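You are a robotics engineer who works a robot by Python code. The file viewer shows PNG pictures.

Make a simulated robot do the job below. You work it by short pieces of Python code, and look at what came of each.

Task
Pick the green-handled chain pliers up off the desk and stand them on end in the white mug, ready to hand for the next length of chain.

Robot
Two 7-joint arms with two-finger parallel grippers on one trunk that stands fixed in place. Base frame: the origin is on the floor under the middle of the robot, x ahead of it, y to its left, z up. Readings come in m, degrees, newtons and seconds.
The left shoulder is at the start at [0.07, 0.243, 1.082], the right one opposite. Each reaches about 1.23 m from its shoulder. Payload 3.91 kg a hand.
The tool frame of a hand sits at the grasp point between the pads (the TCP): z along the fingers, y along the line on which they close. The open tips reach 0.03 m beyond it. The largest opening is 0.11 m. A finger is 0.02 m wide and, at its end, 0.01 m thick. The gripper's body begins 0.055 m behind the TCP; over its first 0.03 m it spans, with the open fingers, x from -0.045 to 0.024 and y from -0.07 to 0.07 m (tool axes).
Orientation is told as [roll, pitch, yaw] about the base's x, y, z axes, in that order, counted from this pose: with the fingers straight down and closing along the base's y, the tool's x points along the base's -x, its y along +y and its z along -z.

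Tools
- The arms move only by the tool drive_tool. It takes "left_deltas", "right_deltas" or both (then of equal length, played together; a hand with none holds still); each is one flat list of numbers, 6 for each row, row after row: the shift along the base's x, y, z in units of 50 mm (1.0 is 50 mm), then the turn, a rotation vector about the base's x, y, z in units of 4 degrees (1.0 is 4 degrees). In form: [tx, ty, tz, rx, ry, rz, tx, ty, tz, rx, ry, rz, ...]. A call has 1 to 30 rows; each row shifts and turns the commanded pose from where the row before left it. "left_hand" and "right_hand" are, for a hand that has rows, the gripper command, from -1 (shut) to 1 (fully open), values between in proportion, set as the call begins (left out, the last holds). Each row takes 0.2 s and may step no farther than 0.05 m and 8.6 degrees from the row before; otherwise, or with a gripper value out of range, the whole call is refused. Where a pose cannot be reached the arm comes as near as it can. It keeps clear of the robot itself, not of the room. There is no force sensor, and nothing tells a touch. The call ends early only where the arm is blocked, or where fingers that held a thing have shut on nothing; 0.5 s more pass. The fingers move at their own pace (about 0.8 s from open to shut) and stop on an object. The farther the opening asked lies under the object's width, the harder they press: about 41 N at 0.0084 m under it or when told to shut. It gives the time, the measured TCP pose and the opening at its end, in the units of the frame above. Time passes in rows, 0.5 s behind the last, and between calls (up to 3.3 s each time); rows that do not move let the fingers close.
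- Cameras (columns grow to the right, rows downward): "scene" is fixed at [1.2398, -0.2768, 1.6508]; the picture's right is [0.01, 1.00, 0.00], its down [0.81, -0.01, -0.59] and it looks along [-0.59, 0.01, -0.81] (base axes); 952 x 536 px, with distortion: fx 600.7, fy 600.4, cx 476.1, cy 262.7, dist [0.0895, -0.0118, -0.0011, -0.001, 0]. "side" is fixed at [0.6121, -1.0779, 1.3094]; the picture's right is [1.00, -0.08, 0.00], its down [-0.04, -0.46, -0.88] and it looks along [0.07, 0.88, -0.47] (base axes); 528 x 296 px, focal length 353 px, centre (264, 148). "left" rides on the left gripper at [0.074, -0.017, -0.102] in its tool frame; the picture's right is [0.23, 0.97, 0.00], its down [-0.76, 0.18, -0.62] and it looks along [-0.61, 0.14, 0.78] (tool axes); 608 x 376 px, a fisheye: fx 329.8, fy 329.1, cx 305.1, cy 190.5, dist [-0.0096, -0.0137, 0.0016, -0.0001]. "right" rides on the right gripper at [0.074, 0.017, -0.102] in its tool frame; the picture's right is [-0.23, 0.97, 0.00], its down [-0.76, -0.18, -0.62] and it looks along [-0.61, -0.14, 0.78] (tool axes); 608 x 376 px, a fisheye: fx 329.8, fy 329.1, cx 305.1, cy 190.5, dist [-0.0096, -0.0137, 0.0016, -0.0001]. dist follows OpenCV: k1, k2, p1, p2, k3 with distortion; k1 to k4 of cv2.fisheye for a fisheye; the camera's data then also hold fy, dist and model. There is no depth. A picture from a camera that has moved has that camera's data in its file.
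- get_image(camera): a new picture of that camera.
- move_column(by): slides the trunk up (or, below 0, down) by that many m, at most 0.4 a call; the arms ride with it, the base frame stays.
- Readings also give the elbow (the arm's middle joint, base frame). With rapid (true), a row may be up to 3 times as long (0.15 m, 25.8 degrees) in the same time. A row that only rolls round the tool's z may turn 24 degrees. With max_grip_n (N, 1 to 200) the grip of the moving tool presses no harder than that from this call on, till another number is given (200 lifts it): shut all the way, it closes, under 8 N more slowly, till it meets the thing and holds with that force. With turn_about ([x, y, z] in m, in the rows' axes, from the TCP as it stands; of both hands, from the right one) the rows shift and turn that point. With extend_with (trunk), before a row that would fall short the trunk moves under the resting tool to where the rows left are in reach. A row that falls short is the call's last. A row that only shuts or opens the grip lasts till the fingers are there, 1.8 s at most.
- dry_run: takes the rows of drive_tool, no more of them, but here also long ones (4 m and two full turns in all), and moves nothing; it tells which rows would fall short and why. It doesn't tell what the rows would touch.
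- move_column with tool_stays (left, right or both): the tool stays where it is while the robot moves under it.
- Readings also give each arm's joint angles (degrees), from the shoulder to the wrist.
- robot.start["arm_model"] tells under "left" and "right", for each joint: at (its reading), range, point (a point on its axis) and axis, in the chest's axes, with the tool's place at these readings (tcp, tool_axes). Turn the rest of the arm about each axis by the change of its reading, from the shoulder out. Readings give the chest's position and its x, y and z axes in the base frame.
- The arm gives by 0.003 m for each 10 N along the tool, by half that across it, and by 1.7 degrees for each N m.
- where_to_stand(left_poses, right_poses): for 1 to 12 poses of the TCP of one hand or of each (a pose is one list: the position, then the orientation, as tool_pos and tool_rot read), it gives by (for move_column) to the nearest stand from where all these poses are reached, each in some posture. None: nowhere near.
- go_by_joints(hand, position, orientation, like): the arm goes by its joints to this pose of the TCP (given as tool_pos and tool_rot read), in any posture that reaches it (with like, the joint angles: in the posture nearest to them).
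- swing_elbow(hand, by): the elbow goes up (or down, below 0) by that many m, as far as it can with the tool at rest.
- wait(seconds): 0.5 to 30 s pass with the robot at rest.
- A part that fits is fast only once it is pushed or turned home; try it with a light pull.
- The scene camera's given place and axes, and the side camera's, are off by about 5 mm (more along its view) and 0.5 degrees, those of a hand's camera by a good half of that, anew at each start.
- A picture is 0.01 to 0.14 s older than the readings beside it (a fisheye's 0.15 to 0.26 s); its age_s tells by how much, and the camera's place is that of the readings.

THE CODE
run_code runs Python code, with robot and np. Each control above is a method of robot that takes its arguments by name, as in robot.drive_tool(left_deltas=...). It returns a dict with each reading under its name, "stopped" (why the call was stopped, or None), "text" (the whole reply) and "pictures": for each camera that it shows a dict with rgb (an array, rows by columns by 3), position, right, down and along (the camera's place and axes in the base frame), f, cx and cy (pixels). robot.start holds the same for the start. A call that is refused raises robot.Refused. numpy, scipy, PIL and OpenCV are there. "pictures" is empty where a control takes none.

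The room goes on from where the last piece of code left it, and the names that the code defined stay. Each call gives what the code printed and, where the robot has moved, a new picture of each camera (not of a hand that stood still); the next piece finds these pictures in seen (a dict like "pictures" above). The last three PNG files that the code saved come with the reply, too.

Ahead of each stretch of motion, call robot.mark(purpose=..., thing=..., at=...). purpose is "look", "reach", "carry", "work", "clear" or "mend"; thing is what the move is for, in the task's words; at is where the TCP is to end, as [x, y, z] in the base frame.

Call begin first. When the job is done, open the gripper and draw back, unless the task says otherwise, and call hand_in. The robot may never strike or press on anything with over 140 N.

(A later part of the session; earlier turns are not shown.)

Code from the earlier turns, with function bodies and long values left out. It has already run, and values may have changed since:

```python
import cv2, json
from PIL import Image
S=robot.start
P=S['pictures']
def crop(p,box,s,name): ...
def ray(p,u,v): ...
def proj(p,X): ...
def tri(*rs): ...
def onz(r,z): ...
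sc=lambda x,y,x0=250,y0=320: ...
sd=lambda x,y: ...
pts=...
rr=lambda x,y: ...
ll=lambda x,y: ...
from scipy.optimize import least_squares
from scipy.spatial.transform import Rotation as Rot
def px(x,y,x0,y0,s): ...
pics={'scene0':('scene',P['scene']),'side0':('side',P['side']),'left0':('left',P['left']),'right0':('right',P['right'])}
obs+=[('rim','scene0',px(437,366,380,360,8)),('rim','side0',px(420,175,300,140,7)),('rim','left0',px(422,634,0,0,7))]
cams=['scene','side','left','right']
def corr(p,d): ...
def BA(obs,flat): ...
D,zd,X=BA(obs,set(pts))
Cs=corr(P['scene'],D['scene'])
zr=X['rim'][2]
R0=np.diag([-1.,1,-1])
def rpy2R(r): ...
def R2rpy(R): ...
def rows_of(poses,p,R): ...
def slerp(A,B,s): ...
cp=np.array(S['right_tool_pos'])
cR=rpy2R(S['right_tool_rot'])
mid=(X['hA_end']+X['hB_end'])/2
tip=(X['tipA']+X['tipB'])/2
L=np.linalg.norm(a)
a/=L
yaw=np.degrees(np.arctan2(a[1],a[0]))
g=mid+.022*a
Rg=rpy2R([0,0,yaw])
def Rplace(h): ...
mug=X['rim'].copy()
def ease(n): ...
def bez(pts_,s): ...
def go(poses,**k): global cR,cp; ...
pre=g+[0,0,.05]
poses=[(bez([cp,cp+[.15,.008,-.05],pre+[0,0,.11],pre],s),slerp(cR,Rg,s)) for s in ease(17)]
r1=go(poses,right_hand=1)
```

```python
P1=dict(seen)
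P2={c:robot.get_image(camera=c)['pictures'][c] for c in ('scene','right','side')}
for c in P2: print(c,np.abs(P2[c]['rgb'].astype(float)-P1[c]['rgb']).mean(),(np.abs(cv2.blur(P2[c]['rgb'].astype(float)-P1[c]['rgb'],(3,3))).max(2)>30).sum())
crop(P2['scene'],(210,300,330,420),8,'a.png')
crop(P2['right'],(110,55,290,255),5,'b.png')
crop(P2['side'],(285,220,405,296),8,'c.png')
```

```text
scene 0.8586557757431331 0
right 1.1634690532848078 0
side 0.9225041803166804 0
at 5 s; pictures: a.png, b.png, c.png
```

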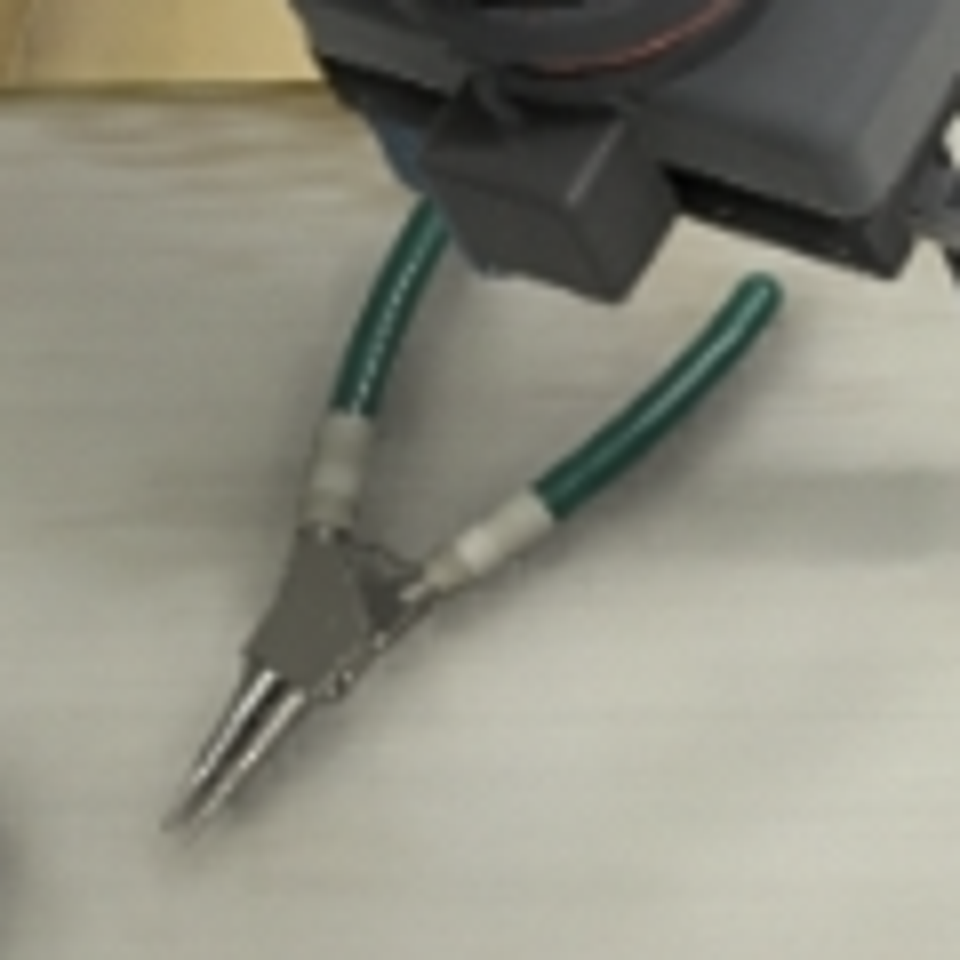

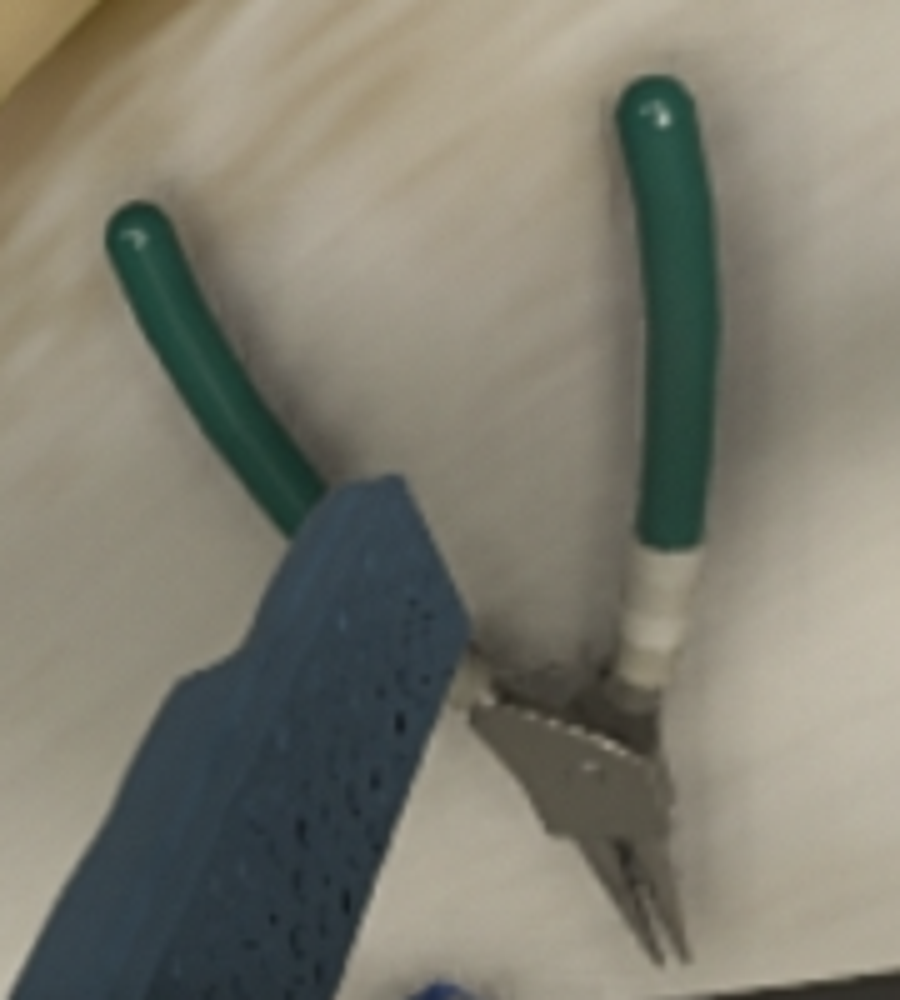

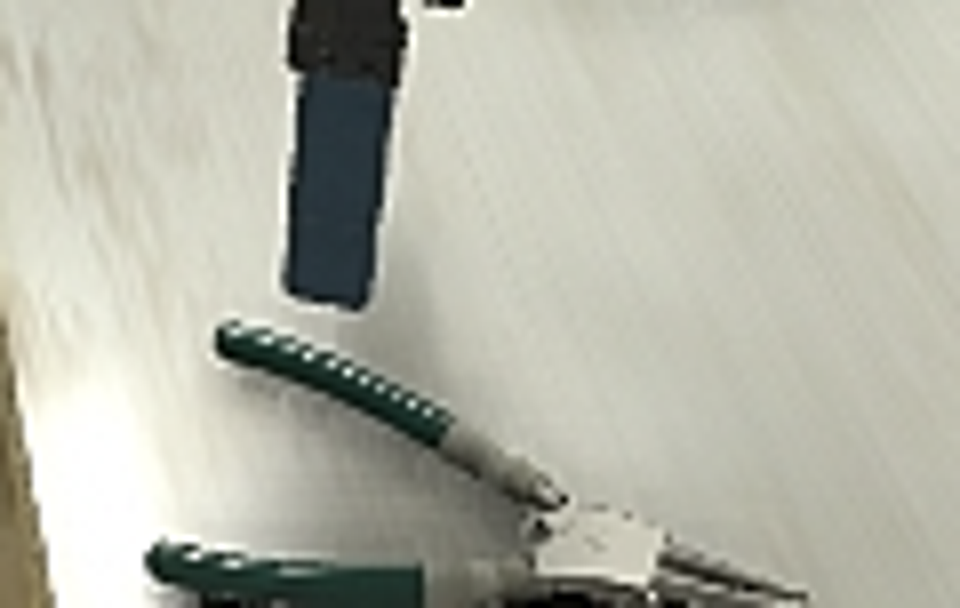

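```python
pics.update({'scene1':('scene',P2['scene']),'side1':('side',P2['side']),'right1':('right',P2['right'])})
new={'n_hA_end':(None,(141,237),(166,563)),'n_hB_end':((762,292),(656,113),(234,341)),'n_hB_white':((543,503),(669,546),(445,433)),'n_hA_white':((352,414),None,(423,587)),'n_pivot':(None,(592,768),(596,545)),'n_tipA':((163,826),(662,964),None),'n_tipB':((188,835),(687,961),(808,597))}
for k,(a_,b_,c_) in new.items():
    if a_: obs.append((k,'scene1',px(*a_,210,300,8)))
    if b_: obs.append((k,'right1',px(*b_,110,55,5)))
    if c_: obs.append((k,'side1',px(*c_,285,220,8)))
D,zd,X=BA(obs,set(pts)|set(new))
tp=np.array(r1['right_tool_pos']);tR=rpy2R(r1['right_tool_rot'])
cor=np.array([[sx*.01,sy*w,.03] for sy in(-1,1) for w in (.055,.065) for sx in (1,-1)])
W=tp+cor@tR.T
from PIL import ImageDraw
def overlay(p,box,s,name,sets):
    im=Image.fromarray(p['rgb']).crop(box);im=im.resize((im.width*s,im.height*s),Image.BICUBIC);d=ImageDraw.Draw(im)
    for uv,c in sets:
        for u,v in uv:
            x=(u-box[0]+.5)*s;y=(v-box[1]+.5)*s;d.ellipse([x-2,y-2,x+2,y+2],fill=c)
    im.save(name)
for c,box,s,n in (('right',(150,80,470,200),4,'a.png'),('side',(300,220,360,280),12,'b.png'),('scene',(320,320,370,370),14,'c.png')):
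    overlay(P2[c],box,s,n,[(proj(P2[c],W),'red'),(proj(corr(P2[c],D[c]),W),'yellow')])
print(P2['right']['position'],tR.T@(P2['right']['position']-tp))
```

```text
cost 19.87144341923529 zd 0.7603325275638759 0.003263680136039464
scene [ 0.0006  0.002  -0.0057] [-0.6198 -0.2916 -0.1556]
side [ 0.0001 -0.0015  0.0024] [-0.1982  0.1082  0.1631]
left [-0.0012  0.0003  0.0002] [-0.0756 -0.0609  0.0978]
right [-0.0003 -0.0015 -0.0021] [ 0.0328 -0.0556 -0.417 ]
d_0 [0.9362 0.0329 0.7603] [0.0029 0.0026 0.0033]
d_1 [ 0.9355 -0.0498  0.7603] [0.0028 0.0024 0.0033]
d_10 [ 0.8644 -0.1425  0.7603] [0.0025 0.0021 0.0033]
d_16 [ 0.838  -0.0924  0.7603] [0.0025 0.0023 0.0033]
d_3 [ 0.8903 -0.1417  0.7603] [0.0025 0.0022 0.0033]
d_30 [ 0.7847 -0.0917  0.7603] [0.0027 0.0024 0.0033]
d_6 [ 0.9358 -0.0087  0.7604] [0.0029 0.0025 0.0033]
d_9 [ 0.8646 -0.0921  0.7603] [0.0026 0.0023 0.0033]
hA_end [ 0.7593 -0.5654  0.7654] [0.0021 0.0019 0.0034]
hA_white [ 0.8193 -0.5721  0.7669] [0.0024 0.0019 0.0035]
hB_end [ 0.7859 -0.4946  0.7657] [0.0021 0.0018 0.0034]
hB_white [ 0.8351 -0.5273  0.7665] [0.0021 0.0019 0.0034]
mk [ 0.8231 -0.0493  0.7753] [0.0026 0.0027 0.0037]
mk2 [ 0.7524 -0.052   0.7759] [0.0027 0.0026 0.0035]
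n_hA_end [ 0.728  -0.625   0.7653] [0.0021 0.0021 0.0033]
n_hA_white [ 0.7849 -0.6368  0.7659] [0.0023 0.0022 0.0035]
n_hB_end [ 0.7573 -0.5591  0.7657] [0.002  0.0018 0.0035]
n_hB_white [ 0.8054 -0.5949  0.7676] [0.0019 0.002  0.0033]
n_pivot [ 0.83   -0.6308  0.7675] [0.0019 0.0021 0.0033]
n_tipA [ 0.8715 -0.6526  0.7658] [0.002  0.0022 0.0032]
n_tipB [ 0.8732 -0.6481  0.7658] [0.0019 0.0021 0.0032]
pivot [ 0.8645 -0.5652  0.7676] [0.0022 0.0021 0.0035]
rim [ 0.9169 -0.3338  0.8535] [0.0022 0.0019 0.0031]
tipA [ 0.9055 -0.5825  0.7661] [0.0021 0.0021 0.0034]
tipB [ 0.9071 -0.5766  0.7659] [0.0023 0.0021 0.0034]
[ 0.728  -0.4948  0.9478] [ 0.0736  0.0173 -0.1029]
at 5 s; pictures: a.png, b.png, c.png
```

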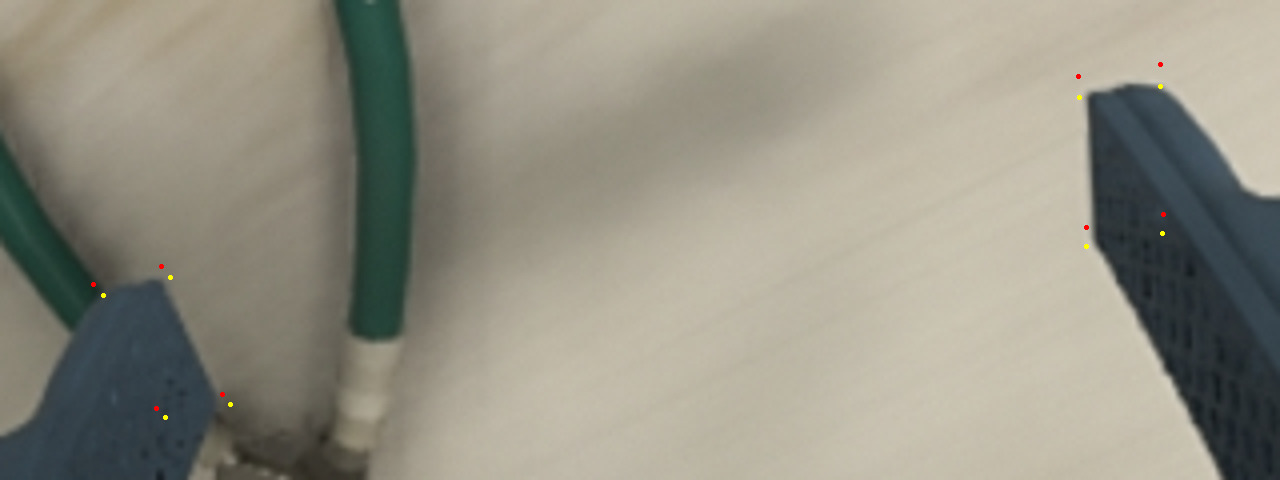

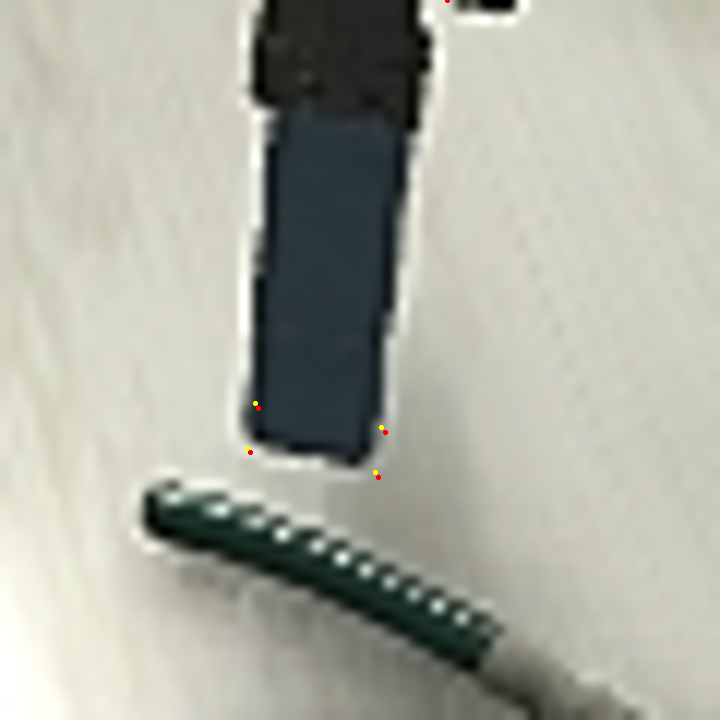

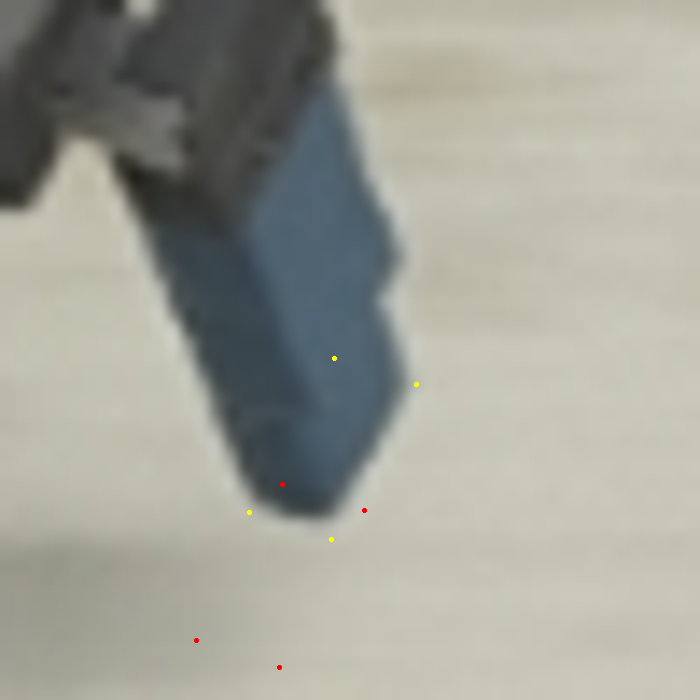

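```python
def tool(r,h,q): return np.array(r[h+'_tool_pos'])+rpy2R(r[h+'_tool_rot'])@np.array(q)
known=[('right1',tool(r1,'right',[.01,-.055,.03]),px(162,282,150,80,4)),('right1',tool(r1,'right',[-.01,-.055,.03]),px(217,402,150,80,4)),
('right1',tool(r1,'right',[.01,.055,.03]),px(1088,94,150,80,4)),('right1',tool(r1,'right',[-.01,.055,.03]),px(1094,243,150,80,4)),
('scene1',tool(r1,'right',[-.01,.055,.03]),px(254,504,320,320,14)),
('scene0',tool(S,'left',[.01,.055,.03]),px(477,850,620,30,4)),('scene0',tool(S,'left',[-.01,.055,.03]),px(495,892,620,30,4)),
('side0',tool(S,'right',[.01,.055,.03]),px(386,686,70,0,6)),('side0',tool(S,'right',[-.01,.055,.03]),px(459,688,70,0,6))]
for k,w,uv in known: print(k,proj(corr(pics[k][1],D[pics[k][0]]),w)[0]-uv)
def BA2(obs,known):
    names=sorted({o[0] for o in obs})
    X0=np.array([tri(*[ray(pics[o[1]][1],*o[2]) for o in obs if o[0]==n])[0] for n in names])
    sig={'scene':np.r_[.004,.004,.007,[np.radians(.4)]*3],'side':np.r_[.004,.004,.007,[np.radians(.4)]*3],'left':np.r_[.002,.002,.004,[np.radians(.25)]*3],'right':np.r_[.002,.002,.004,[np.radians(.25)]*3]}
    def f(v):
        D=dict(zip(cams,v[:24].reshape(4,6)));zd=v[24];X=dict(zip(names,v[25:].reshape(-1,3)))
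        C={k:corr(p,D[c]) for k,(c,p) in pics.items()}
        r=[D[c]/sig[c] for c in cams]
        for n,k,uv in obs: r.append((proj(C[k],X[n])[0]-uv)/0.6)
        for k,w,uv in known: r.append((proj(C[k],w)[0]-uv)/(2 if k.startswith('right') else .8))
        for n in names:
            if n.startswith('d_'): r.append([(X[n][2]-zd)/.0003])
            elif n.endswith('_end'): r.append([(X[n][2]-zd-.005)/.0007])
            elif n in pts or n in new: r.append([(X[n][2]-zd-.006)/.002])
        return np.concatenate(r)
    s=least_squares(f,np.r_[np.zeros(24),.76,X0.ravel()],loss='soft_l1')
    v=s.x;sdv=np.sqrt(np.diag(np.linalg.inv(s.jac.T@s.jac)))
    D=dict(zip(cams,v[:24].reshape(4,6)));X=dict(zip(names,v[25:].reshape(-1,3)))
    print('cost',s.cost,'zd',v[24],sdv[24])
    for c in cams: print(c,D[c][:3],np.degrees(D[c][3:]))
    for i,n in enumerate(names):
        if n.startswith('n_') or n=='rim': print(n,X[n],sdv[25+3*i:28+3*i])
    return D,v[24],X
D,zd,X=BA2(obs,known)
Cr=corr(P2['right'],D['right'])
e1=onz(ray(Cr,*px(617,115,110,55,5)),X['n_hB_end'][2]);e2=onz(ray(Cr,*px(695,110,110,55,5)),X['n_hB_end'][2]);print('dia',np.linalg.norm(e1-e2))
print(robot.get_image(camera='right')['text'],cp)
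```

```text
right1 [ 2.0765 -1.1555]
right1 [3.3084 0.396 ]
right1 [-2.2803  0.8002]
right1 [-2.0606  0.6648]
scene1 [-0.3488  0.5363]
scene0 [-1.8717 -0.5567]
scene0 [-1.9801  2.3715]
side0 [0.3163 2.1618]
side0 [0.1012 1.437 ]
cost 23.4922659629344 zd 0.7590086675863061 0.0013986141667518101
scene [-0.0003  0.0019 -0.0031] [-0.7179 -0.3001 -0.1876]
side [-0.0002 -0.0002  0.0038] [-0.2653  0.1473 -0.0196]
left [-0.0023 -0.0003  0.0017] [-0.033  -0.068   0.0864]
right [-0.0002 -0.0018  0.0003] [ 0.0239 -0.0723 -0.4267]
n_hA_end [ 0.729  -0.6253  0.7638] [0.0008 0.0011 0.0014]
n_hA_white [ 0.7858 -0.6372  0.7645] [0.0015 0.0013 0.0019]
n_hB_end [ 0.7583 -0.5596  0.764 ] [0.0007 0.0008 0.0015]
n_hB_white [ 0.8062 -0.5953  0.7662] [0.0008 0.001  0.0015]
n_pivot [ 0.8308 -0.6311  0.7661] [0.001  0.0012 0.0015]
n_tipA [ 0.8721 -0.6529  0.7643] [0.001  0.0012 0.0015]
n_tipB [ 0.8739 -0.6484  0.7644] [0.0009 0.0011 0.0014]
rim [ 0.9173 -0.3346  0.8523] [0.0011 0.0011 0.0018]
dia 0.009318311213477252
taken [ 0.792  -0.5365  0.8421]
at 5 s; pictures: none, as the robot has not moved
```

```python
mid=(X['n_hA_end']+X['n_hB_end'])/2;tip=(X['n_tipA']+X['n_tipB'])/2
a=tip-mid;a[2]=0;L=np.linalg.norm(a);a/=L
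yaw=np.degrees(np.arctan2(a[1],a[0]));print(L,yaw)
g=mid+.020*a;g[2]=.7895;Rg=rpy2R([0,0,yaw]);mug=X['rim'].copy();print(g)
poses=[(bez([cp,g+[0,0,.055],g+[0,0,.045],g],s),slerp(cR,Rg,min(1,1.5*s))) for s in ease(10)]
robot.mark(purpose='reach',thing='green-handled chain pliers',at=[float(x) for x in g])
r2=go(poses)
```

```text
0.14180908304042264 -24.20570651152364
[ 0.7619 -0.6007  0.7895]
time_s: 7.1
left_tool_pos: [0.8107, -0.0156, 1.1018]
left_tool_rot: [0.2, 0.1, -0.1]
left_width: 0.1102
left_joint angles: [88.6, 19.3, -63.7, 87.6, 86.9, -115.6, 67.2]
left_elbow: [0.5929, 0.3893, 1.0867]
right_tool_pos: [0.7577, -0.601, 0.7925]
right_tool_rot: [0.3, -0.1, -24.1]
right_width: 0.1099
right_joint angles: [-48.2, 126.7, 15.7, 93.1, 116.8, -52.9, 38.9]
right_elbow: [0.3409, -0.6706, 1.2733]
right joints allow a turn about the tool's z of: [150.0, -210.0]
trunk travel left (down, up): [-0.527, 0.413]
chest position: [0.0119, -0.0034, 1.0806]
chest axes: [[0.9999, 0.0, -0.0102], [0.0, 1.0, 0.0035], [0.0102, -0.0035, 0.9999]]
at 7 s; pictures: scene, right, side
```

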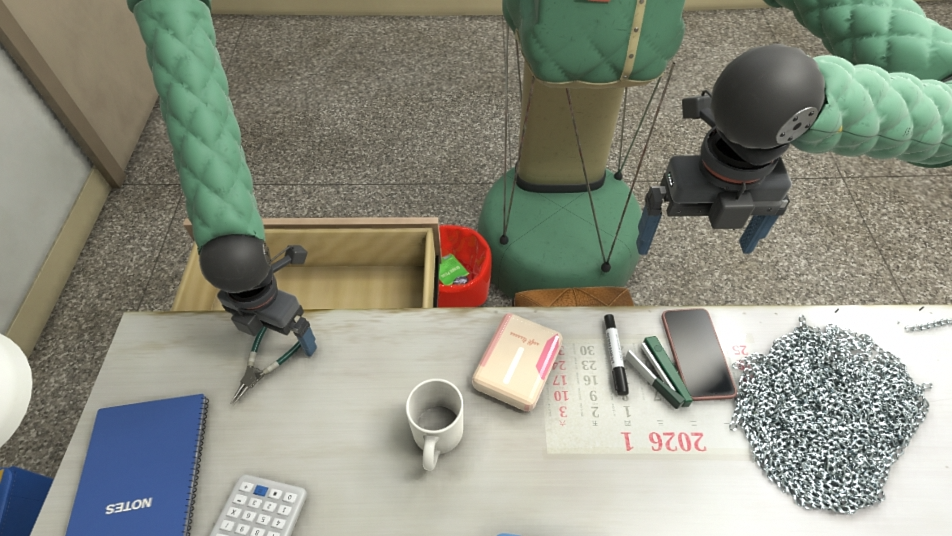

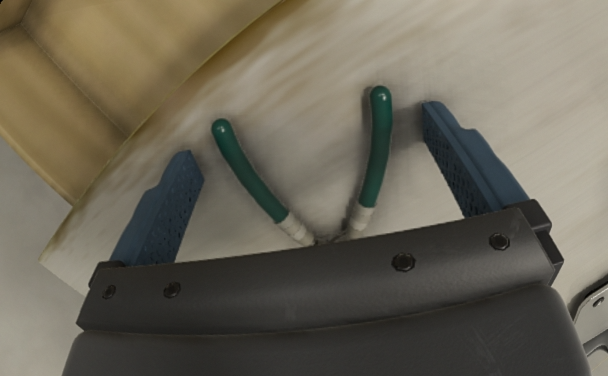

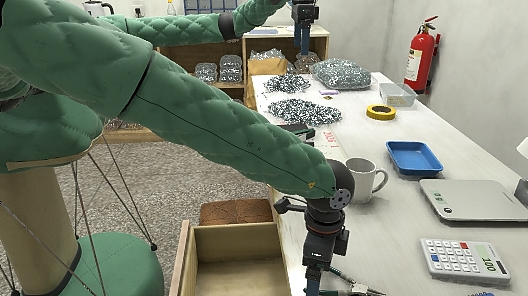

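```python
P3={c:robot.get_image(camera=c)['pictures'][c] for c in ('scene','right','side')}
Cr=corr(P3['right'],D['right'])
N=[k for k in X if k.startswith('n_')]
overlay(P3['right'],(170,70,450,250),5,'a.png',[(proj(Cr,[X[k] for k in N]),'yellow')])
tp=np.array(r2['right_tool_pos']);tR=rpy2R(r2['right_tool_rot'])
print(P3['right']['position'],tR.T@(P3['right']['position']-tp))
for k in N: print(k,tR.T@(X[k]-tp))
```

```text
[ 0.6974 -0.5548  0.8945] [ 0.0737  0.0181 -0.102 ]
n_hA_end [ 0.0163 -0.0341  0.0285]
n_hA_white [-0.0403 -0.0217  0.028 ]
n_hB_end [0.0164 0.0378 0.0286]
n_hB_white [-0.0419  0.0249  0.0265]
n_pivot [-0.079   0.0023  0.0266]
n_tipA [-0.1256 -0.0008  0.0284]
n_tipB [-0.1253  0.004   0.0284]
at 7 s; pictures: a.png
```

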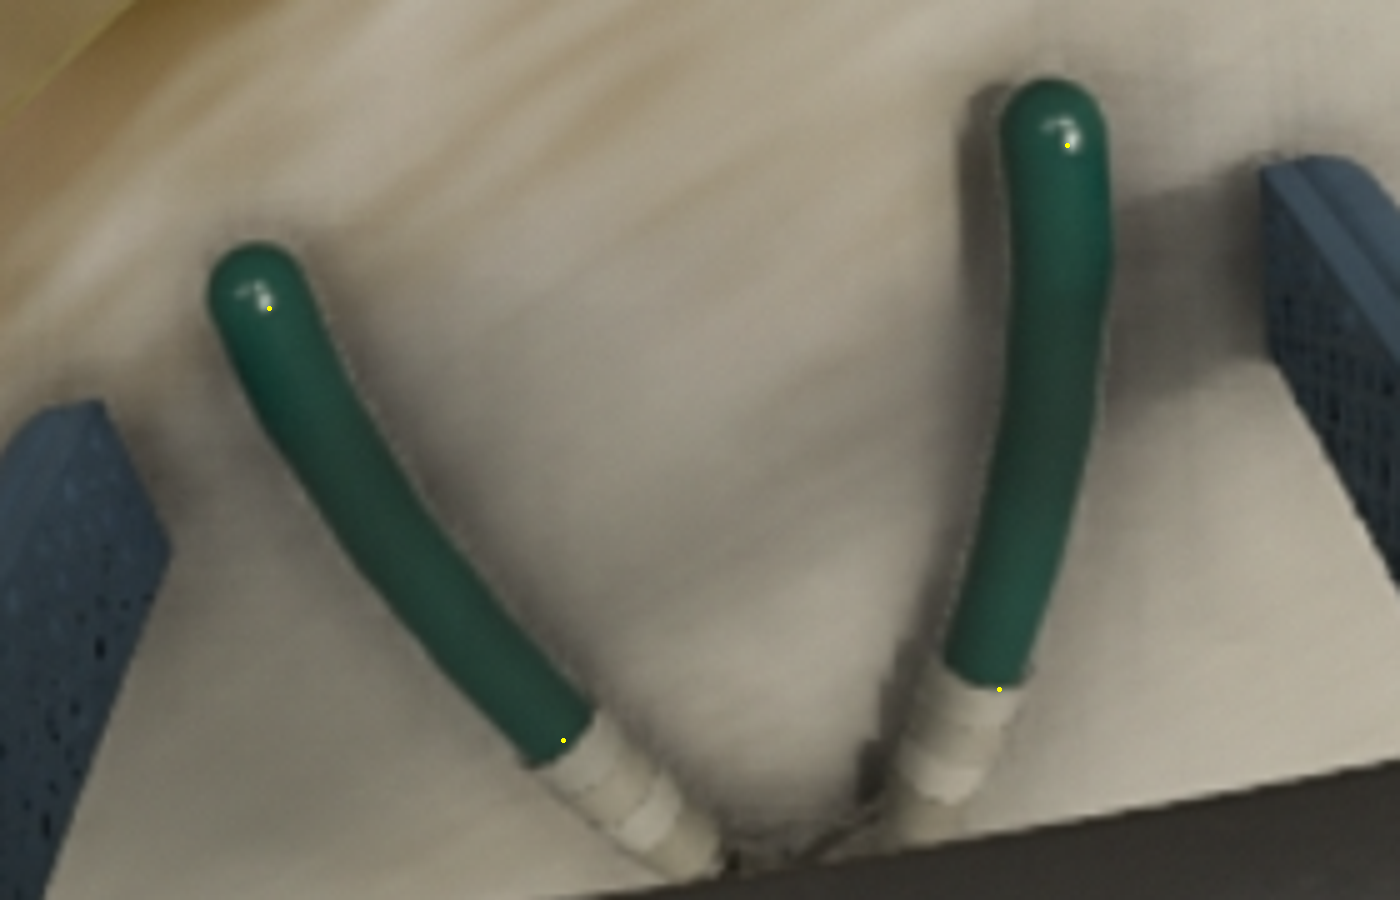

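```python
pics['right2']=('right',P3['right'])
obs+=[('n_hA_end','right2',px(258,290,170,70,5)),('n_hB_end','right2',px(1053,130,170,70,5)),('n_hA_white','right2',px(561,738,170,70,5)),('n_hB_white','right2',px(985,674,170,70,5))]
D,zd,X=BA2(obs,known)
for k in N: print(k,tR.T@(X[k]-tp))
im=P3['right']['rgb'][80:180,360:480].astype(float);im=np.clip((im-40)*2.0,0,255).astype(np.uint8)
Image.fromarray(im).resize((1080,900),Image.BICUBIC).save('a.png')
W=tp+cor@tR.T
overlay(P3['scene'],(280,320,330,370),14,'b.png',[(proj(corr(P3['scene'],D['scene']),W),'yellow')])
for h in (80,90,100):
    Rp=Rplace(h);pp=mug-.026*Rp[:,2]
    poses=[(g+[0,0,.08],Rg),((g+pp)/2*[1,1,0]+[0,0,.98],slerp(Rg,Rp,.5)),(np.r_[pp[:2],1.0],Rp),(np.r_[pp[:2],.885],Rp),(np.r_[pp[:2],.90]-.08*Rp[:,2],Rp)]
    print(h,robot.dry_run(right_deltas=rows_of(poses,cp,cR))['text'])
```

```text
cost 29.640148758001178 zd 0.7569459264288765 0.001249812540599471
scene [-0.001   0.0008 -0.0033] [-0.8422 -0.2497 -0.1062]
side [ 0.0001 -0.0006  0.0026] [-0.3955  0.1235  0.1489]
left [-0.0022 -0.0004  0.0027] [-0.0324 -0.0928  0.1926]
right [ 0.     -0.0008 -0.0005] [ 0.357  -0.1966 -0.2357]
n_hA_end [ 0.7275 -0.6262  0.7617] [0.0008 0.0008 0.0013]
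n_hA_white [ 0.7859 -0.638   0.7632] [0.001  0.0009 0.0015]
n_hB_end [ 0.7577 -0.5599  0.7618] [0.0007 0.0007 0.0013]
n_hB_white [ 0.8058 -0.5962  0.7636] [0.0009 0.0007 0.0013]
n_pivot [ 0.8308 -0.6323  0.7643] [0.001  0.001  0.0015]
n_tipA [ 0.872  -0.6539  0.7628] [0.001  0.0011 0.0015]
n_tipB [ 0.8738 -0.6495  0.7628] [0.001  0.0009 0.0014]
rim [ 0.9174 -0.3351  0.8505] [0.0011 0.0011 0.0017]
n_hA_end [ 0.0173 -0.0355  0.0306]
n_hA_white [-0.0408 -0.0224  0.0293]
n_hB_end [0.0168 0.0374 0.0308]
n_hB_white [-0.0419  0.0239  0.0291]
n_pivot [-0.0794  0.0012  0.0283]
n_tipA [-0.1259 -0.0018  0.0299]
n_tipB [-0.1257  0.003   0.03  ]
80 right hand would fall short: row 3, 4, 5 (row 3: joint 1, 5 at its end (1 is at the shoulder); short by 0.119 m and 46.0 degrees; another posture of the arm reaches the last pose; with extend_with the robot looks for a place from which the rows are in reach)
90 right hand would fall short: row 3, 4, 5 (row 3: joint 1, 5 at its end (1 is at the shoulder); short by 0.122 m and 45.0 degrees; another posture of the arm reaches the last pose; with extend_with the robot looks for a place from which the rows are in reach)
100 right hand would fall short: row 3, 4, 5 (row 3: joint 1, 5 at its end (1 is at the shoulder); short by 0.124 m and 43.0 degrees; another posture of the arm reaches the last pose; with extend_with the robot looks for a place from which the rows are in reach)
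at 7 s; pictures: scene, side, a.png, b.png
```

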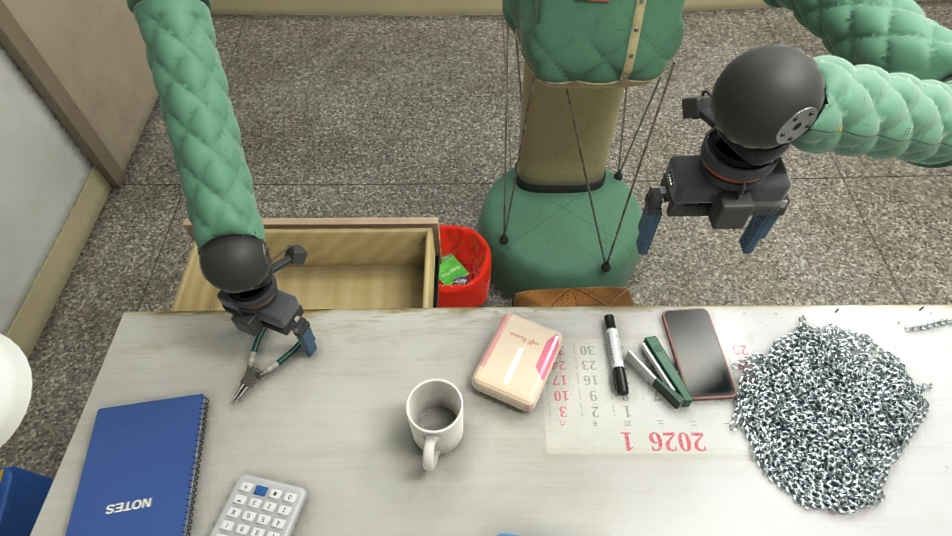

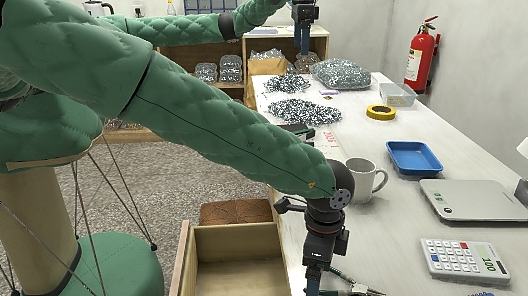

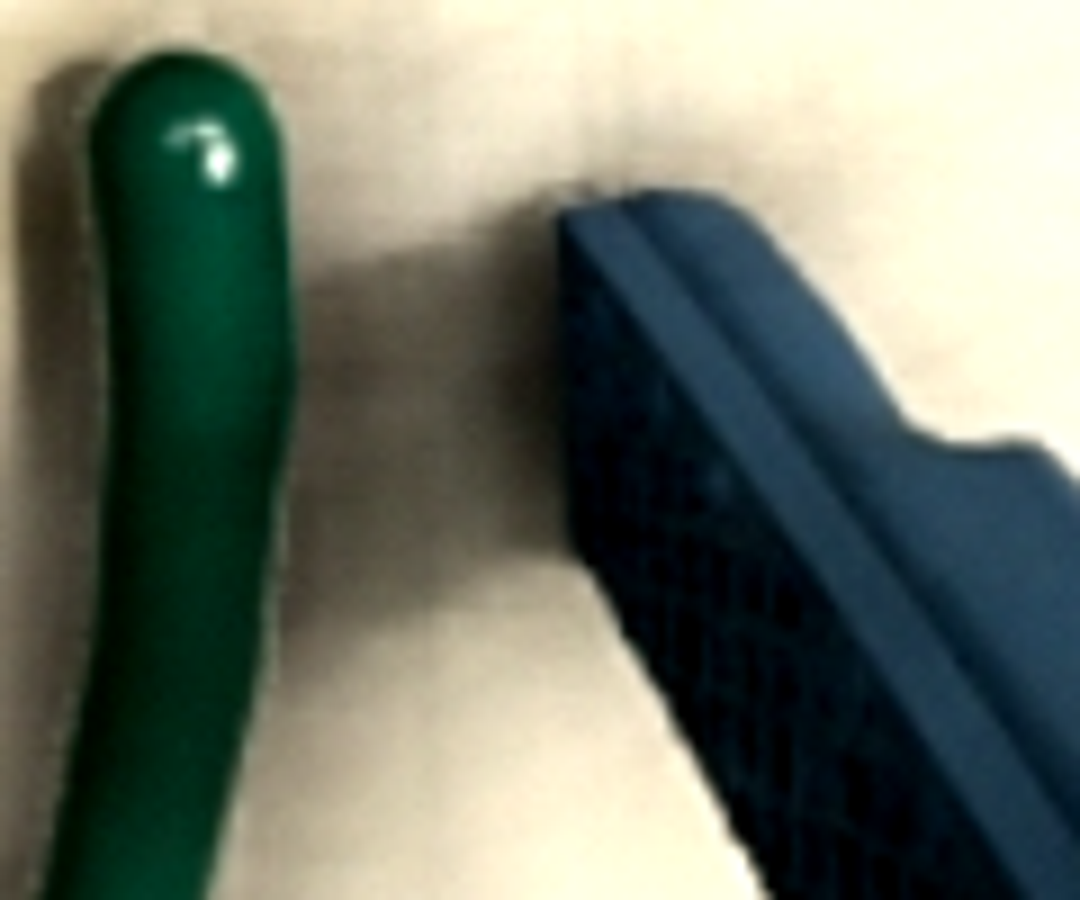

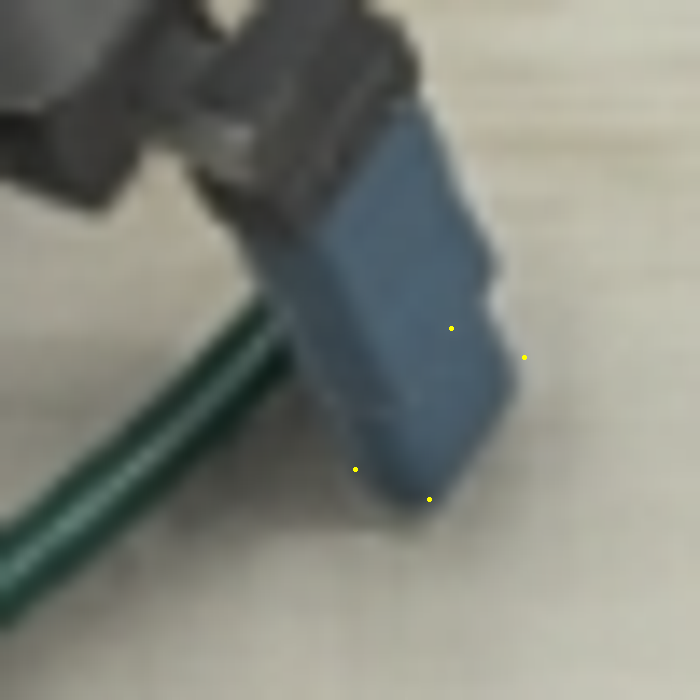

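```python
M=S['arm_model']['right'];q0=np.array(M['at']);lim=np.array(M['range'])
chp=np.array(r2['chest position']);chR=np.array(r2['chest axes']).T
def fk(q):
    R=np.eye(3);t=np.zeros(3);pp=[]
    for i in range(7):
        p=np.array(M['point'][i]);ax=np.array(M['axis'][i]);pp.append(chp+chR@(R@p+t))
        Ri=Rot.from_rotvec(ax/np.linalg.norm(ax)*np.radians(q[i]-q0[i])).as_matrix()
        t=t+R@(p-Ri@p);R=R@Ri
    return chp+chR@(R@np.array(M['tcp'])+t),chR@R@np.array(M['tool_axes']).T,pp
qn=np.array(r2['right_joint angles']);print(fk(qn)[0],R2rpy(fk(qn)[1]),fk(qn)[2][3])
def ik(p,R,q,ez=None):
    def f(x):
        a_,B,pp=fk(x);r=[(a_-p)*100,Rot.from_matrix(B@R.T).as_rotvec()*30,(x-q)*1e-4]
        if ez is not None:r.append([(pp[3][2]-ez)*10])
        return np.concatenate(r)
    s=least_squares(f,q);return s.x,s.cost
np.set_printoptions(precision=3,suppress=True,linewidth=160)
q=qn.copy();print('grasp')
for ez in (1.27,1.22,1.17,1.12,1.07,1.02):
    q,c=ik(g,Rg,q,ez);print(ez,q.round(0),round(c,4),fk(q)[2][3])
def Rpl(h,tilt=0):
    Rp=Rplace(h);return Rot.from_rotvec(-np.radians(tilt)*Rp[:,1]).as_matrix()@Rp
for h in (60,90):
  Rp=Rplace(h);pp=mug-.026*Rp[:,2]
  for z in (1.0,.885):
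    q=qn.copy();p1=np.r_[pp[:2],z]
    for s in np.linspace(0,1,8): q,c=ik(g+(p1-g)*s,slerp(Rg,Rp,s),q,1.2)
    print(h,z)
    for ez in (1.27,1.2,1.15,1.1,1.05,1.0):
        q,c=ik(p1,Rp,q,ez);print('  ',ez,q.round(0),round(c,4),fk(q)[2][3])
```

```text
[ 0.7528 -0.5971  0.8006] [  0.1529  -0.5294 -23.959 ] [ 0.3452 -0.6696  1.2745]
grasp
1.27 [-50. 128.  16.  91. 119. -52.  38.] 0.0 [ 0.359 -0.663  1.27 ]
1.22 [-55. 121.  28.  91. 109. -60.  41.] 0.0 [ 0.334 -0.697  1.22 ]
1.17 [-63. 115.  42.  91. 102. -67.  44.] 0.0 [ 0.315 -0.72   1.17 ]
1.12 [-75. 112.  60.  91.  95. -73.  45.] 0.0 [ 0.3   -0.733  1.12 ]
1.07 [-91. 110.  81.  91.  89. -80.  45.] 0.0 [ 0.29  -0.739  1.07 ]
1.02 [-108.  110.  103.   91.   84.  -86.   45.] 0.0 [ 0.282 -0.739  1.02 ]
60 1.0
   1.27 [-55. 133.  24.  90. 242. -51.  43.] 0.0 [ 0.402 -0.63   1.27 ]
   1.2 [-64. 124.  42.  90. 226. -43.  52.] 0.0 [ 0.377 -0.675  1.2  ]
   1.15 [-73. 120.  56.  90. 214. -38.  60.] 0.0 [ 0.364 -0.695  1.15 ]
   1.1 [-84. 117.  73.  90. 200. -35.  69.] 0.0 [ 0.355 -0.705  1.1  ]
   1.05 [-96. 117.  90.  90. 185. -34.  80.] 0.0 [ 0.348 -0.709  1.05 ]
   1.0 [-109.  118.  108.   90.  170.  -34.   91.] 0.0 [ 0.344 -0.705  1.   ]
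60 0.885
   1.27 [-61. 147.   7.  86. 262. -69.  31.] 0.0 [ 0.49  -0.534  1.27 ]
   1.2 [-67. 133.  28.  86. 243. -54.  36.] 0.0 [ 0.435 -0.628  1.2  ]
   1.15 [-74. 126.  42.  86. 231. -47.  42.] 0.0 [ 0.409 -0.663  1.15 ]
   1.1 [-83. 122.  58.  86. 219. -42.  49.] 0.0 [ 0.387 -0.684  1.1  ]
   1.05 [-94. 119.  74.  86. 205. -38.  58.] 0.0 [ 0.37  -0.695  1.05 ]
   1.0 [-106.  119.   92.   86.  191.  -36.   68.] 0.0 [ 0.355 -0.698  1.   ]
90 1.0
   1.27 [-61. 148.  14.  68. 235. -91.  54.] 0.0 [ 0.497 -0.524  1.27 ]
   1.2 [-69. 136.  39.  68. 214. -81.  64.] 0.0 [ 0.461 -0.602  1.2  ]
   1.15 [-76. 131.  55.  68. 203. -77.  71.] 0.0 [ 0.446 -0.63   1.15 ]
   1.1 [-85. 128.  72.  68. 191. -75.  77.] 0.0 [ 0.436 -0.645  1.1  ]
   1.05 [-95. 127.  89.  68. 181. -74.  84.] 0.0 [ 0.429 -0.65   1.05 ]
   1.0 [-104.  128.  106.   68.  170.  -75.   91.] 0.0 [ 0.426 -0.646  1.   ]
90 0.885
   1.27 [ -70.  161.   -7.   65.  255. -104.   42.] 0.1323 [ 0.566 -0.422  1.219]
   1.2 [-71. 150.  13.  65. 237. -93.  47.] 0.0 [ 0.531 -0.509  1.2  ]
   1.15 [-76. 139.  35.  65. 219. -84.  55.] 0.0 [ 0.494 -0.578  1.15 ]
   1.1 [-84. 134.  53.  65. 205. -79.  63.] 0.0 [ 0.47  -0.612  1.1  ]
   1.05 [-93. 131.  71.  65. 193. -77.  70.] 0.0 [ 0.451 -0.63   1.05 ]
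   1.0 [-102.  130.   89.   65.  181.  -76.   76.] 0.0 [ 0.438 -0.636  1.   ]
at 7 s; pictures: none, as the robot has not moved
```

```python
def Rpl(h,tilt=0):
    Rp=Rplace(h);Q=Rot.from_rotvec(-np.radians(tilt)*Rp[:,1]).as_matrix()@Rp
    return Q
print(Rpl(90,30)[:,2])
for t in (0,10,20,30,40,50):
    line=[]
    for h in (150,135,120,105,90,60,30,0,-30,-45,-60,-75,-90,-105,-120,-135):
        Rp=Rpl(h,t);pp=mug-.026*Rp[:,2]
        poses=[(g+[0,0,.08],Rg),((g+pp)/2*[1,1,0]+[0,0,.98],slerp(Rg,Rp,.5)),(np.r_[pp[:2],1.0],Rp),(np.r_[pp[:2],.885],Rp),(np.r_[pp[:2],.90]-.06*Rp[:,2],Rp)]
        tx=robot.dry_run(right_deltas=rows_of(poses,cp,cR))['text']
        if tx.startswith('every'): line.append((h,round(np.degrees(Rot.from_matrix(Rp@Rg.T).magnitude()))))
    print(t,line)
```

```text
[ 0.     0.866 -0.5  ]
0 []
10 [(-30, 176)]
20 [(30, 136), (-30, 175)]
30 [(30, 134), (-30, 175), (-45, 162)]
40 [(60, 105), (30, 131), (-30, 175), (-45, 161)]
50 [(90, 76), (60, 102), (30, 129), (-30, 175), (-45, 160), (-60, 146)]
at 7 s; pictures: scene, side
```

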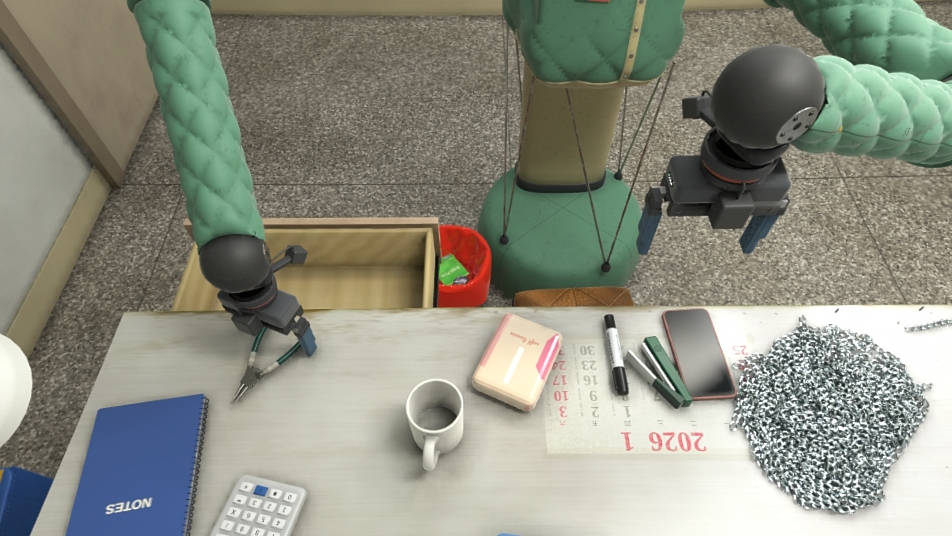

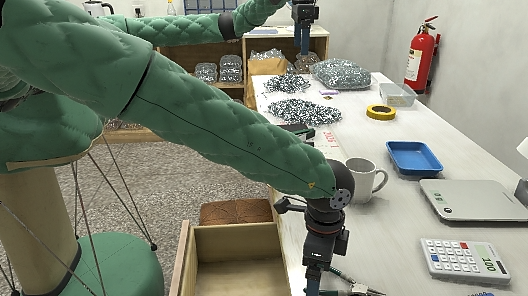

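```python
def ikb(p,R,q,ez=None,wq=1e-4):
    def f(x):
        a_,B,pp=fk(x);r=[(a_-p)*100,Rot.from_matrix(B@R.T).as_rotvec()*30,(x-q)*wq]
        if ez is not None:r.append([(pp[3][2]-ez)*3])
        return np.concatenate(r)
    s=least_squares(f,np.clip(q,lim[:,0]+3.1,lim[:,1]-3.1),bounds=(lim[:,0]+3,lim[:,1]-3));return s.x,s.cost
for t in (0,10):
  for h in (90,75,60,45,30,15,0,-15,-30,-45,-60,-75,-90):
    Rp=Rpl(h,t);pp=mug-.026*Rp[:,2];out=[]
    for w in ([60,50,-140],[20,-50,0],[130,40,-130],[-30,-40,20],[130,40,160]):
        q=qn.copy();q[4:]=w
        qa,ca=ikb(np.r_[pp[:2],1.0],Rp,q,1.27);qb,cb=ikb(np.r_[pp[:2],.885],Rp,qa,1.23)
        if ca<.05 and cb<.05 and not any(np.abs(qa-o).max()<5 for o in out):
            out.append(qa);print(t,h,qa.round(0),qb.round(0),np.abs(qa-qn).sum().round())
```

```text
0 60 [ -55.  133.   24.   90.   62.   51. -137.] [ -63.  139.   18.   86.   72.   61. -147.] 359.0
0 60 [ -55.  133.   24.   90. -118.  -51.   43.] [ -63.  139.   18.   86. -108.  -61.   33.] 265.0
0 45 [ -52.  129.   26.   98.   83.   38. -156.] [ -62.  134.   23.   95.   88.   48. -163.] 342.0
0 45 [-52. 129.  26.  98. -97. -38.  24.] [-62. 134.  23.  95. -92. -48.  17.] 266.0
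0 30 [-52. 128.  27. 105. -63. -34.  -8.] [-61. 132.  25. 102. -65. -45.  -7.] 274.0
0 15 [-53. 129.  30. 110. -32. -43. -35.] [-62. 133.  27. 107. -40. -52. -27.] 272.0
0 15 [-53. 129.  30. 110. 148.  43. 145.] [-62. 133.  27. 107. 140.  52. 153.] 271.0
0 0 [-55. 132.  34. 113. -13. -57. -49.] [-63. 138.  28. 109. -20. -65. -38.] 272.0
10 75 [ -57.  136.   26.   80.   40.   61. -120.] [ -63.  144.   14.   78.   55.   68. -134.] 391.0
10 75 [ -57.  136.   26.   80. -140.  -61.   60.] [ -63.  144.   14.   78. -125.  -68.   46.] 328.0
10 60 [ -54.  131.   28.   90.   47.   42. -125.] [ -62.  134.   25.   87.   57.   47. -138.] 353.0
10 60 [ -54.  131.   28.   90. -133.  -42.   55.] [ -62.  134.   25.   87. -123.  -47.   42.] 302.0
10 45 [ -51.  127.   29.   98.   69.   25. -144.] [ -61.  131.   27.   96.   79.   33. -157.] 331.0
10 45 [ -51.  127.   29.   98. -111.  -25.   36.] [ -61.  131.   27.   96. -101.  -33.   23.] 280.0
10 30 [-50. 126.  30. 105. -58. -20. -13.] [-60. 130.  28. 103. -62. -30. -11.] 289.0
10 30 [-50. 126.  30. 105. 122.  20. 167.] [-60. 130.  28. 103. 118.  30. 169.] 236.0
10 15 [-52. 127.  33. 110. -17. -32. -49.] [-61. 131.  31. 108. -30. -40. -37.] 281.0
10 15 [-50. 129.  30. 110. 161.  33. 135.] [-61. 131.  31. 108. 150.  40. 143.] 262.0
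10 0 [-54. 130.  37. 113.   1. -49. -60.] [-63. 134.  34. 110. -10. -54. -48.] 269.0
10 -15 [-57. 134.  42. 112.  12. -67. -62.] [-63. 141.  33. 110.   5. -69. -49.] 282.0
at 7 s; pictures: none, as the robot has not moved
```

```python
np.set_printoptions(precision=4,suppress=True,linewidth=160)
stops={'right0':(S,np.array(S['right_tool_pos'])),'right1':(r1,pre.copy()),'right2':(r2,g.copy())}
def toolcam(r,p):
    R=rpy2R(r['right_tool_rot']);return R.T@(p['position']-np.array(r['right_tool_pos'])),R.T@np.stack([p['right'],p['down'],p['along']],1)
mt=[toolcam(stops[k][0],pics[k][1]) for k in stops];print([m[0] for m in mt])
mp=np.array([.074,.017,-.102]);mR=Rot.from_matrix([m[1] for m in mt]).mean().as_matrix()
kn=[('right1','right1',[.01,-.055,.03],px(162,282,150,80,4)),('right1','right1',[-.01,-.055,.03],px(217,402,150,80,4)),
('right1','right1',[.01,.055,.03],px(1088,94,150,80,4)),('right1','right1',[-.01,.055,.03],px(1094,243,150,80,4)),
('scene1','right1',[-.01,.055,.03],px(254,504,320,320,14)),('scene1','right2',[-.01,.055,.03],px(366,500,280,320,14)),
('side0','right0',[.01,.055,.03],px(386,686,70,0,6)),('side0','right0',[-.01,.055,.03],px(459,688,70,0,6)),
('side1','right1',[0,-.063,.03],px(310,455,300,220,12))]
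def BA3():
    names=sorted({o[0] for o in obs});sk=list(stops);ns=len(sk)
    X0=np.array([X[n] if n in X else tri(*[ray(pics[o[1]][1],*o[2]) for o in obs if o[0]==n])[0] for n in names])
    sig={'scene':np.r_[.004,.004,.007,[np.radians(.4)]*3],'side':np.r_[.004,.004,.007,[np.radians(.4)]*3],'left':np.r_[.003,.003,.004,[np.radians(.25)]*3],'right':np.r_[.002,.002,.004,[np.radians(.25)]*3]}
    def un(v):
        D=dict(zip(cams,v[:24].reshape(4,6)));E=dict(zip(sk,v[25:25+6*ns].reshape(-1,6)));X=dict(zip(names,v[25+6*ns:].reshape(-1,3)))
        T={k:(np.array(stops[k][0]['right_tool_pos'])+E[k][:3],Rot.from_rotvec(E[k][3:]).as_matrix()@rpy2R(stops[k][0]['right_tool_rot'])) for k in sk}
        return D,v[24],E,T,X
    def f(v):
        D,zd,E,T,X=un(v);C={}
        for k,(c,p) in pics.items():
            if k in T:
                p=dict(p);p['position']=T[k][0]+T[k][1]@mp;p['right'],p['down'],p['along']=(T[k][1]@mR).T
            C[k]=corr(p,D[c])
        r=[D[c]/sig[c] for c in cams]+[E[k]/np.r_[[.002]*3,[np.radians(.15)]*3] for k in sk]
        e=np.array([T[k][0]-stops[k][1] for k in sk]);r.append(((e-e.mean(0))/.0008).ravel())
        for n,k,uv in obs: r.append((proj(C[k],X[n])[0]-uv)/0.6)
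        for k,t,w,uv in kn: r.append((proj(C[k],T[t][0]+T[t][1]@np.array(w))[0]-uv)/(1.2 if k.startswith('right') else .6))
        for n in names:
            if n.startswith('d_'): r.append([(X[n][2]-zd)/.0003])
            elif n.endswith('_end'): r.append([(X[n][2]-zd-.005)/.0007])
            elif n in pts or n in new: r.append([(X[n][2]-zd-.006)/.002])
        return np.concatenate(r)
    s=least_squares(f,np.r_[np.zeros(24),.76,np.zeros(6*ns),X0.ravel()],loss='soft_l1');print('cost',s.cost)
    return un(s.x)
D,zd,E,T,X=BA3()
print('zd',zd,'rim',X['rim'])
for k in T: print(k,T[k][0],T[k][0]-stops[k][1],R2rpy(T[k][1]))
for c in cams: print(c,D[c][:3],np.degrees(D[c][3:]))
for k in N: print(k,T['right2'][1].T@(X[k]-T['right2'][0]))
```

```text
[array([ 0.0742,  0.0191, -0.1036]), array([ 0.0736,  0.0173, -0.1029]), array([ 0.0737,  0.0181, -0.102 ])]
cost 25.988538391214036
zd 0.7596067632205337 rim [ 0.9166 -0.3344  0.8528]
right0 [ 0.448  -0.5546  1.107 ] [-0.0013  0.0003  0.0019] [0.0714 0.1805 0.045 ]
right1 [ 0.7909 -0.5367  0.8444] [-0.0011 -0.0002  0.0023] [  0.0927  -0.2724 -20.1961]
right2 [ 0.7592 -0.6003  0.7918] [-0.0027  0.0004  0.0023] [  0.2838  -0.0915 -24.082 ]
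scene [-0.0003  0.0022 -0.004 ] [-0.6282 -0.3059 -0.2602]
side [-0.0006 -0.0013  0.0016] [-0.2578  0.1083  0.0083]
left [-0.0021 -0.0005  0.0004] [-0.0098  0.0103  0.0502]
right [ 0.0001 -0.0008  0.    ] [ 0.0075  0.0229 -0.3949]
n_hA_end [ 0.018  -0.0347  0.0273]
n_hA_white [-0.0395 -0.022   0.0263]
n_hB_end [0.0179 0.0363 0.0273]
n_hB_white [-0.0401  0.0233  0.0257]
n_pivot [-0.077   0.0008  0.0257]
n_tipA [-0.1239 -0.0025  0.0279]
n_tipB [-0.1236  0.0024  0.0277]
at 7 s; pictures: none, as the robot has not moved
```

```python
g2=cp+[0.0003,0.0007,-.0015]
robot.mark(purpose='reach',thing='green-handled chain pliers',at=[float(x) for x in g2])
r3=go([(g2,Rg)]*5,right_hand=-1,max_grip_n=30)
```

```text
time_s: 8.6
left_tool_pos: [0.811, -0.0155, 1.1015]
left_tool_rot: [0.1, 0.1, -0.1]
left_width: 0.1102
left_joint angles: [88.6, 19.3, -63.7, 87.6, 86.9, -115.6, 67.2]
left_elbow: [0.593, 0.3902, 1.0854]
right_tool_pos: [0.7589, -0.6, 0.7897]
right_tool_rot: [0.0, 0.2, -24.0]
right_width: 0.0719
right_joint angles: [-48.7, 126.8, 15.9, 92.8, 117.0, -53.1, 38.8]
right_elbow: [0.34, -0.6677, 1.2743]
right joints allow a turn about the tool's z of: [150.0, -210.0]
trunk travel left (down, up): [-0.527, 0.413]
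chest position: [0.0119, -0.0032, 1.0806]
chest axes: [[0.9999, 0.0, -0.0102], [0.0, 1.0, 0.0034], [0.0102, -0.0034, 0.9999]]
at 9 s; pictures: scene, right, side
```

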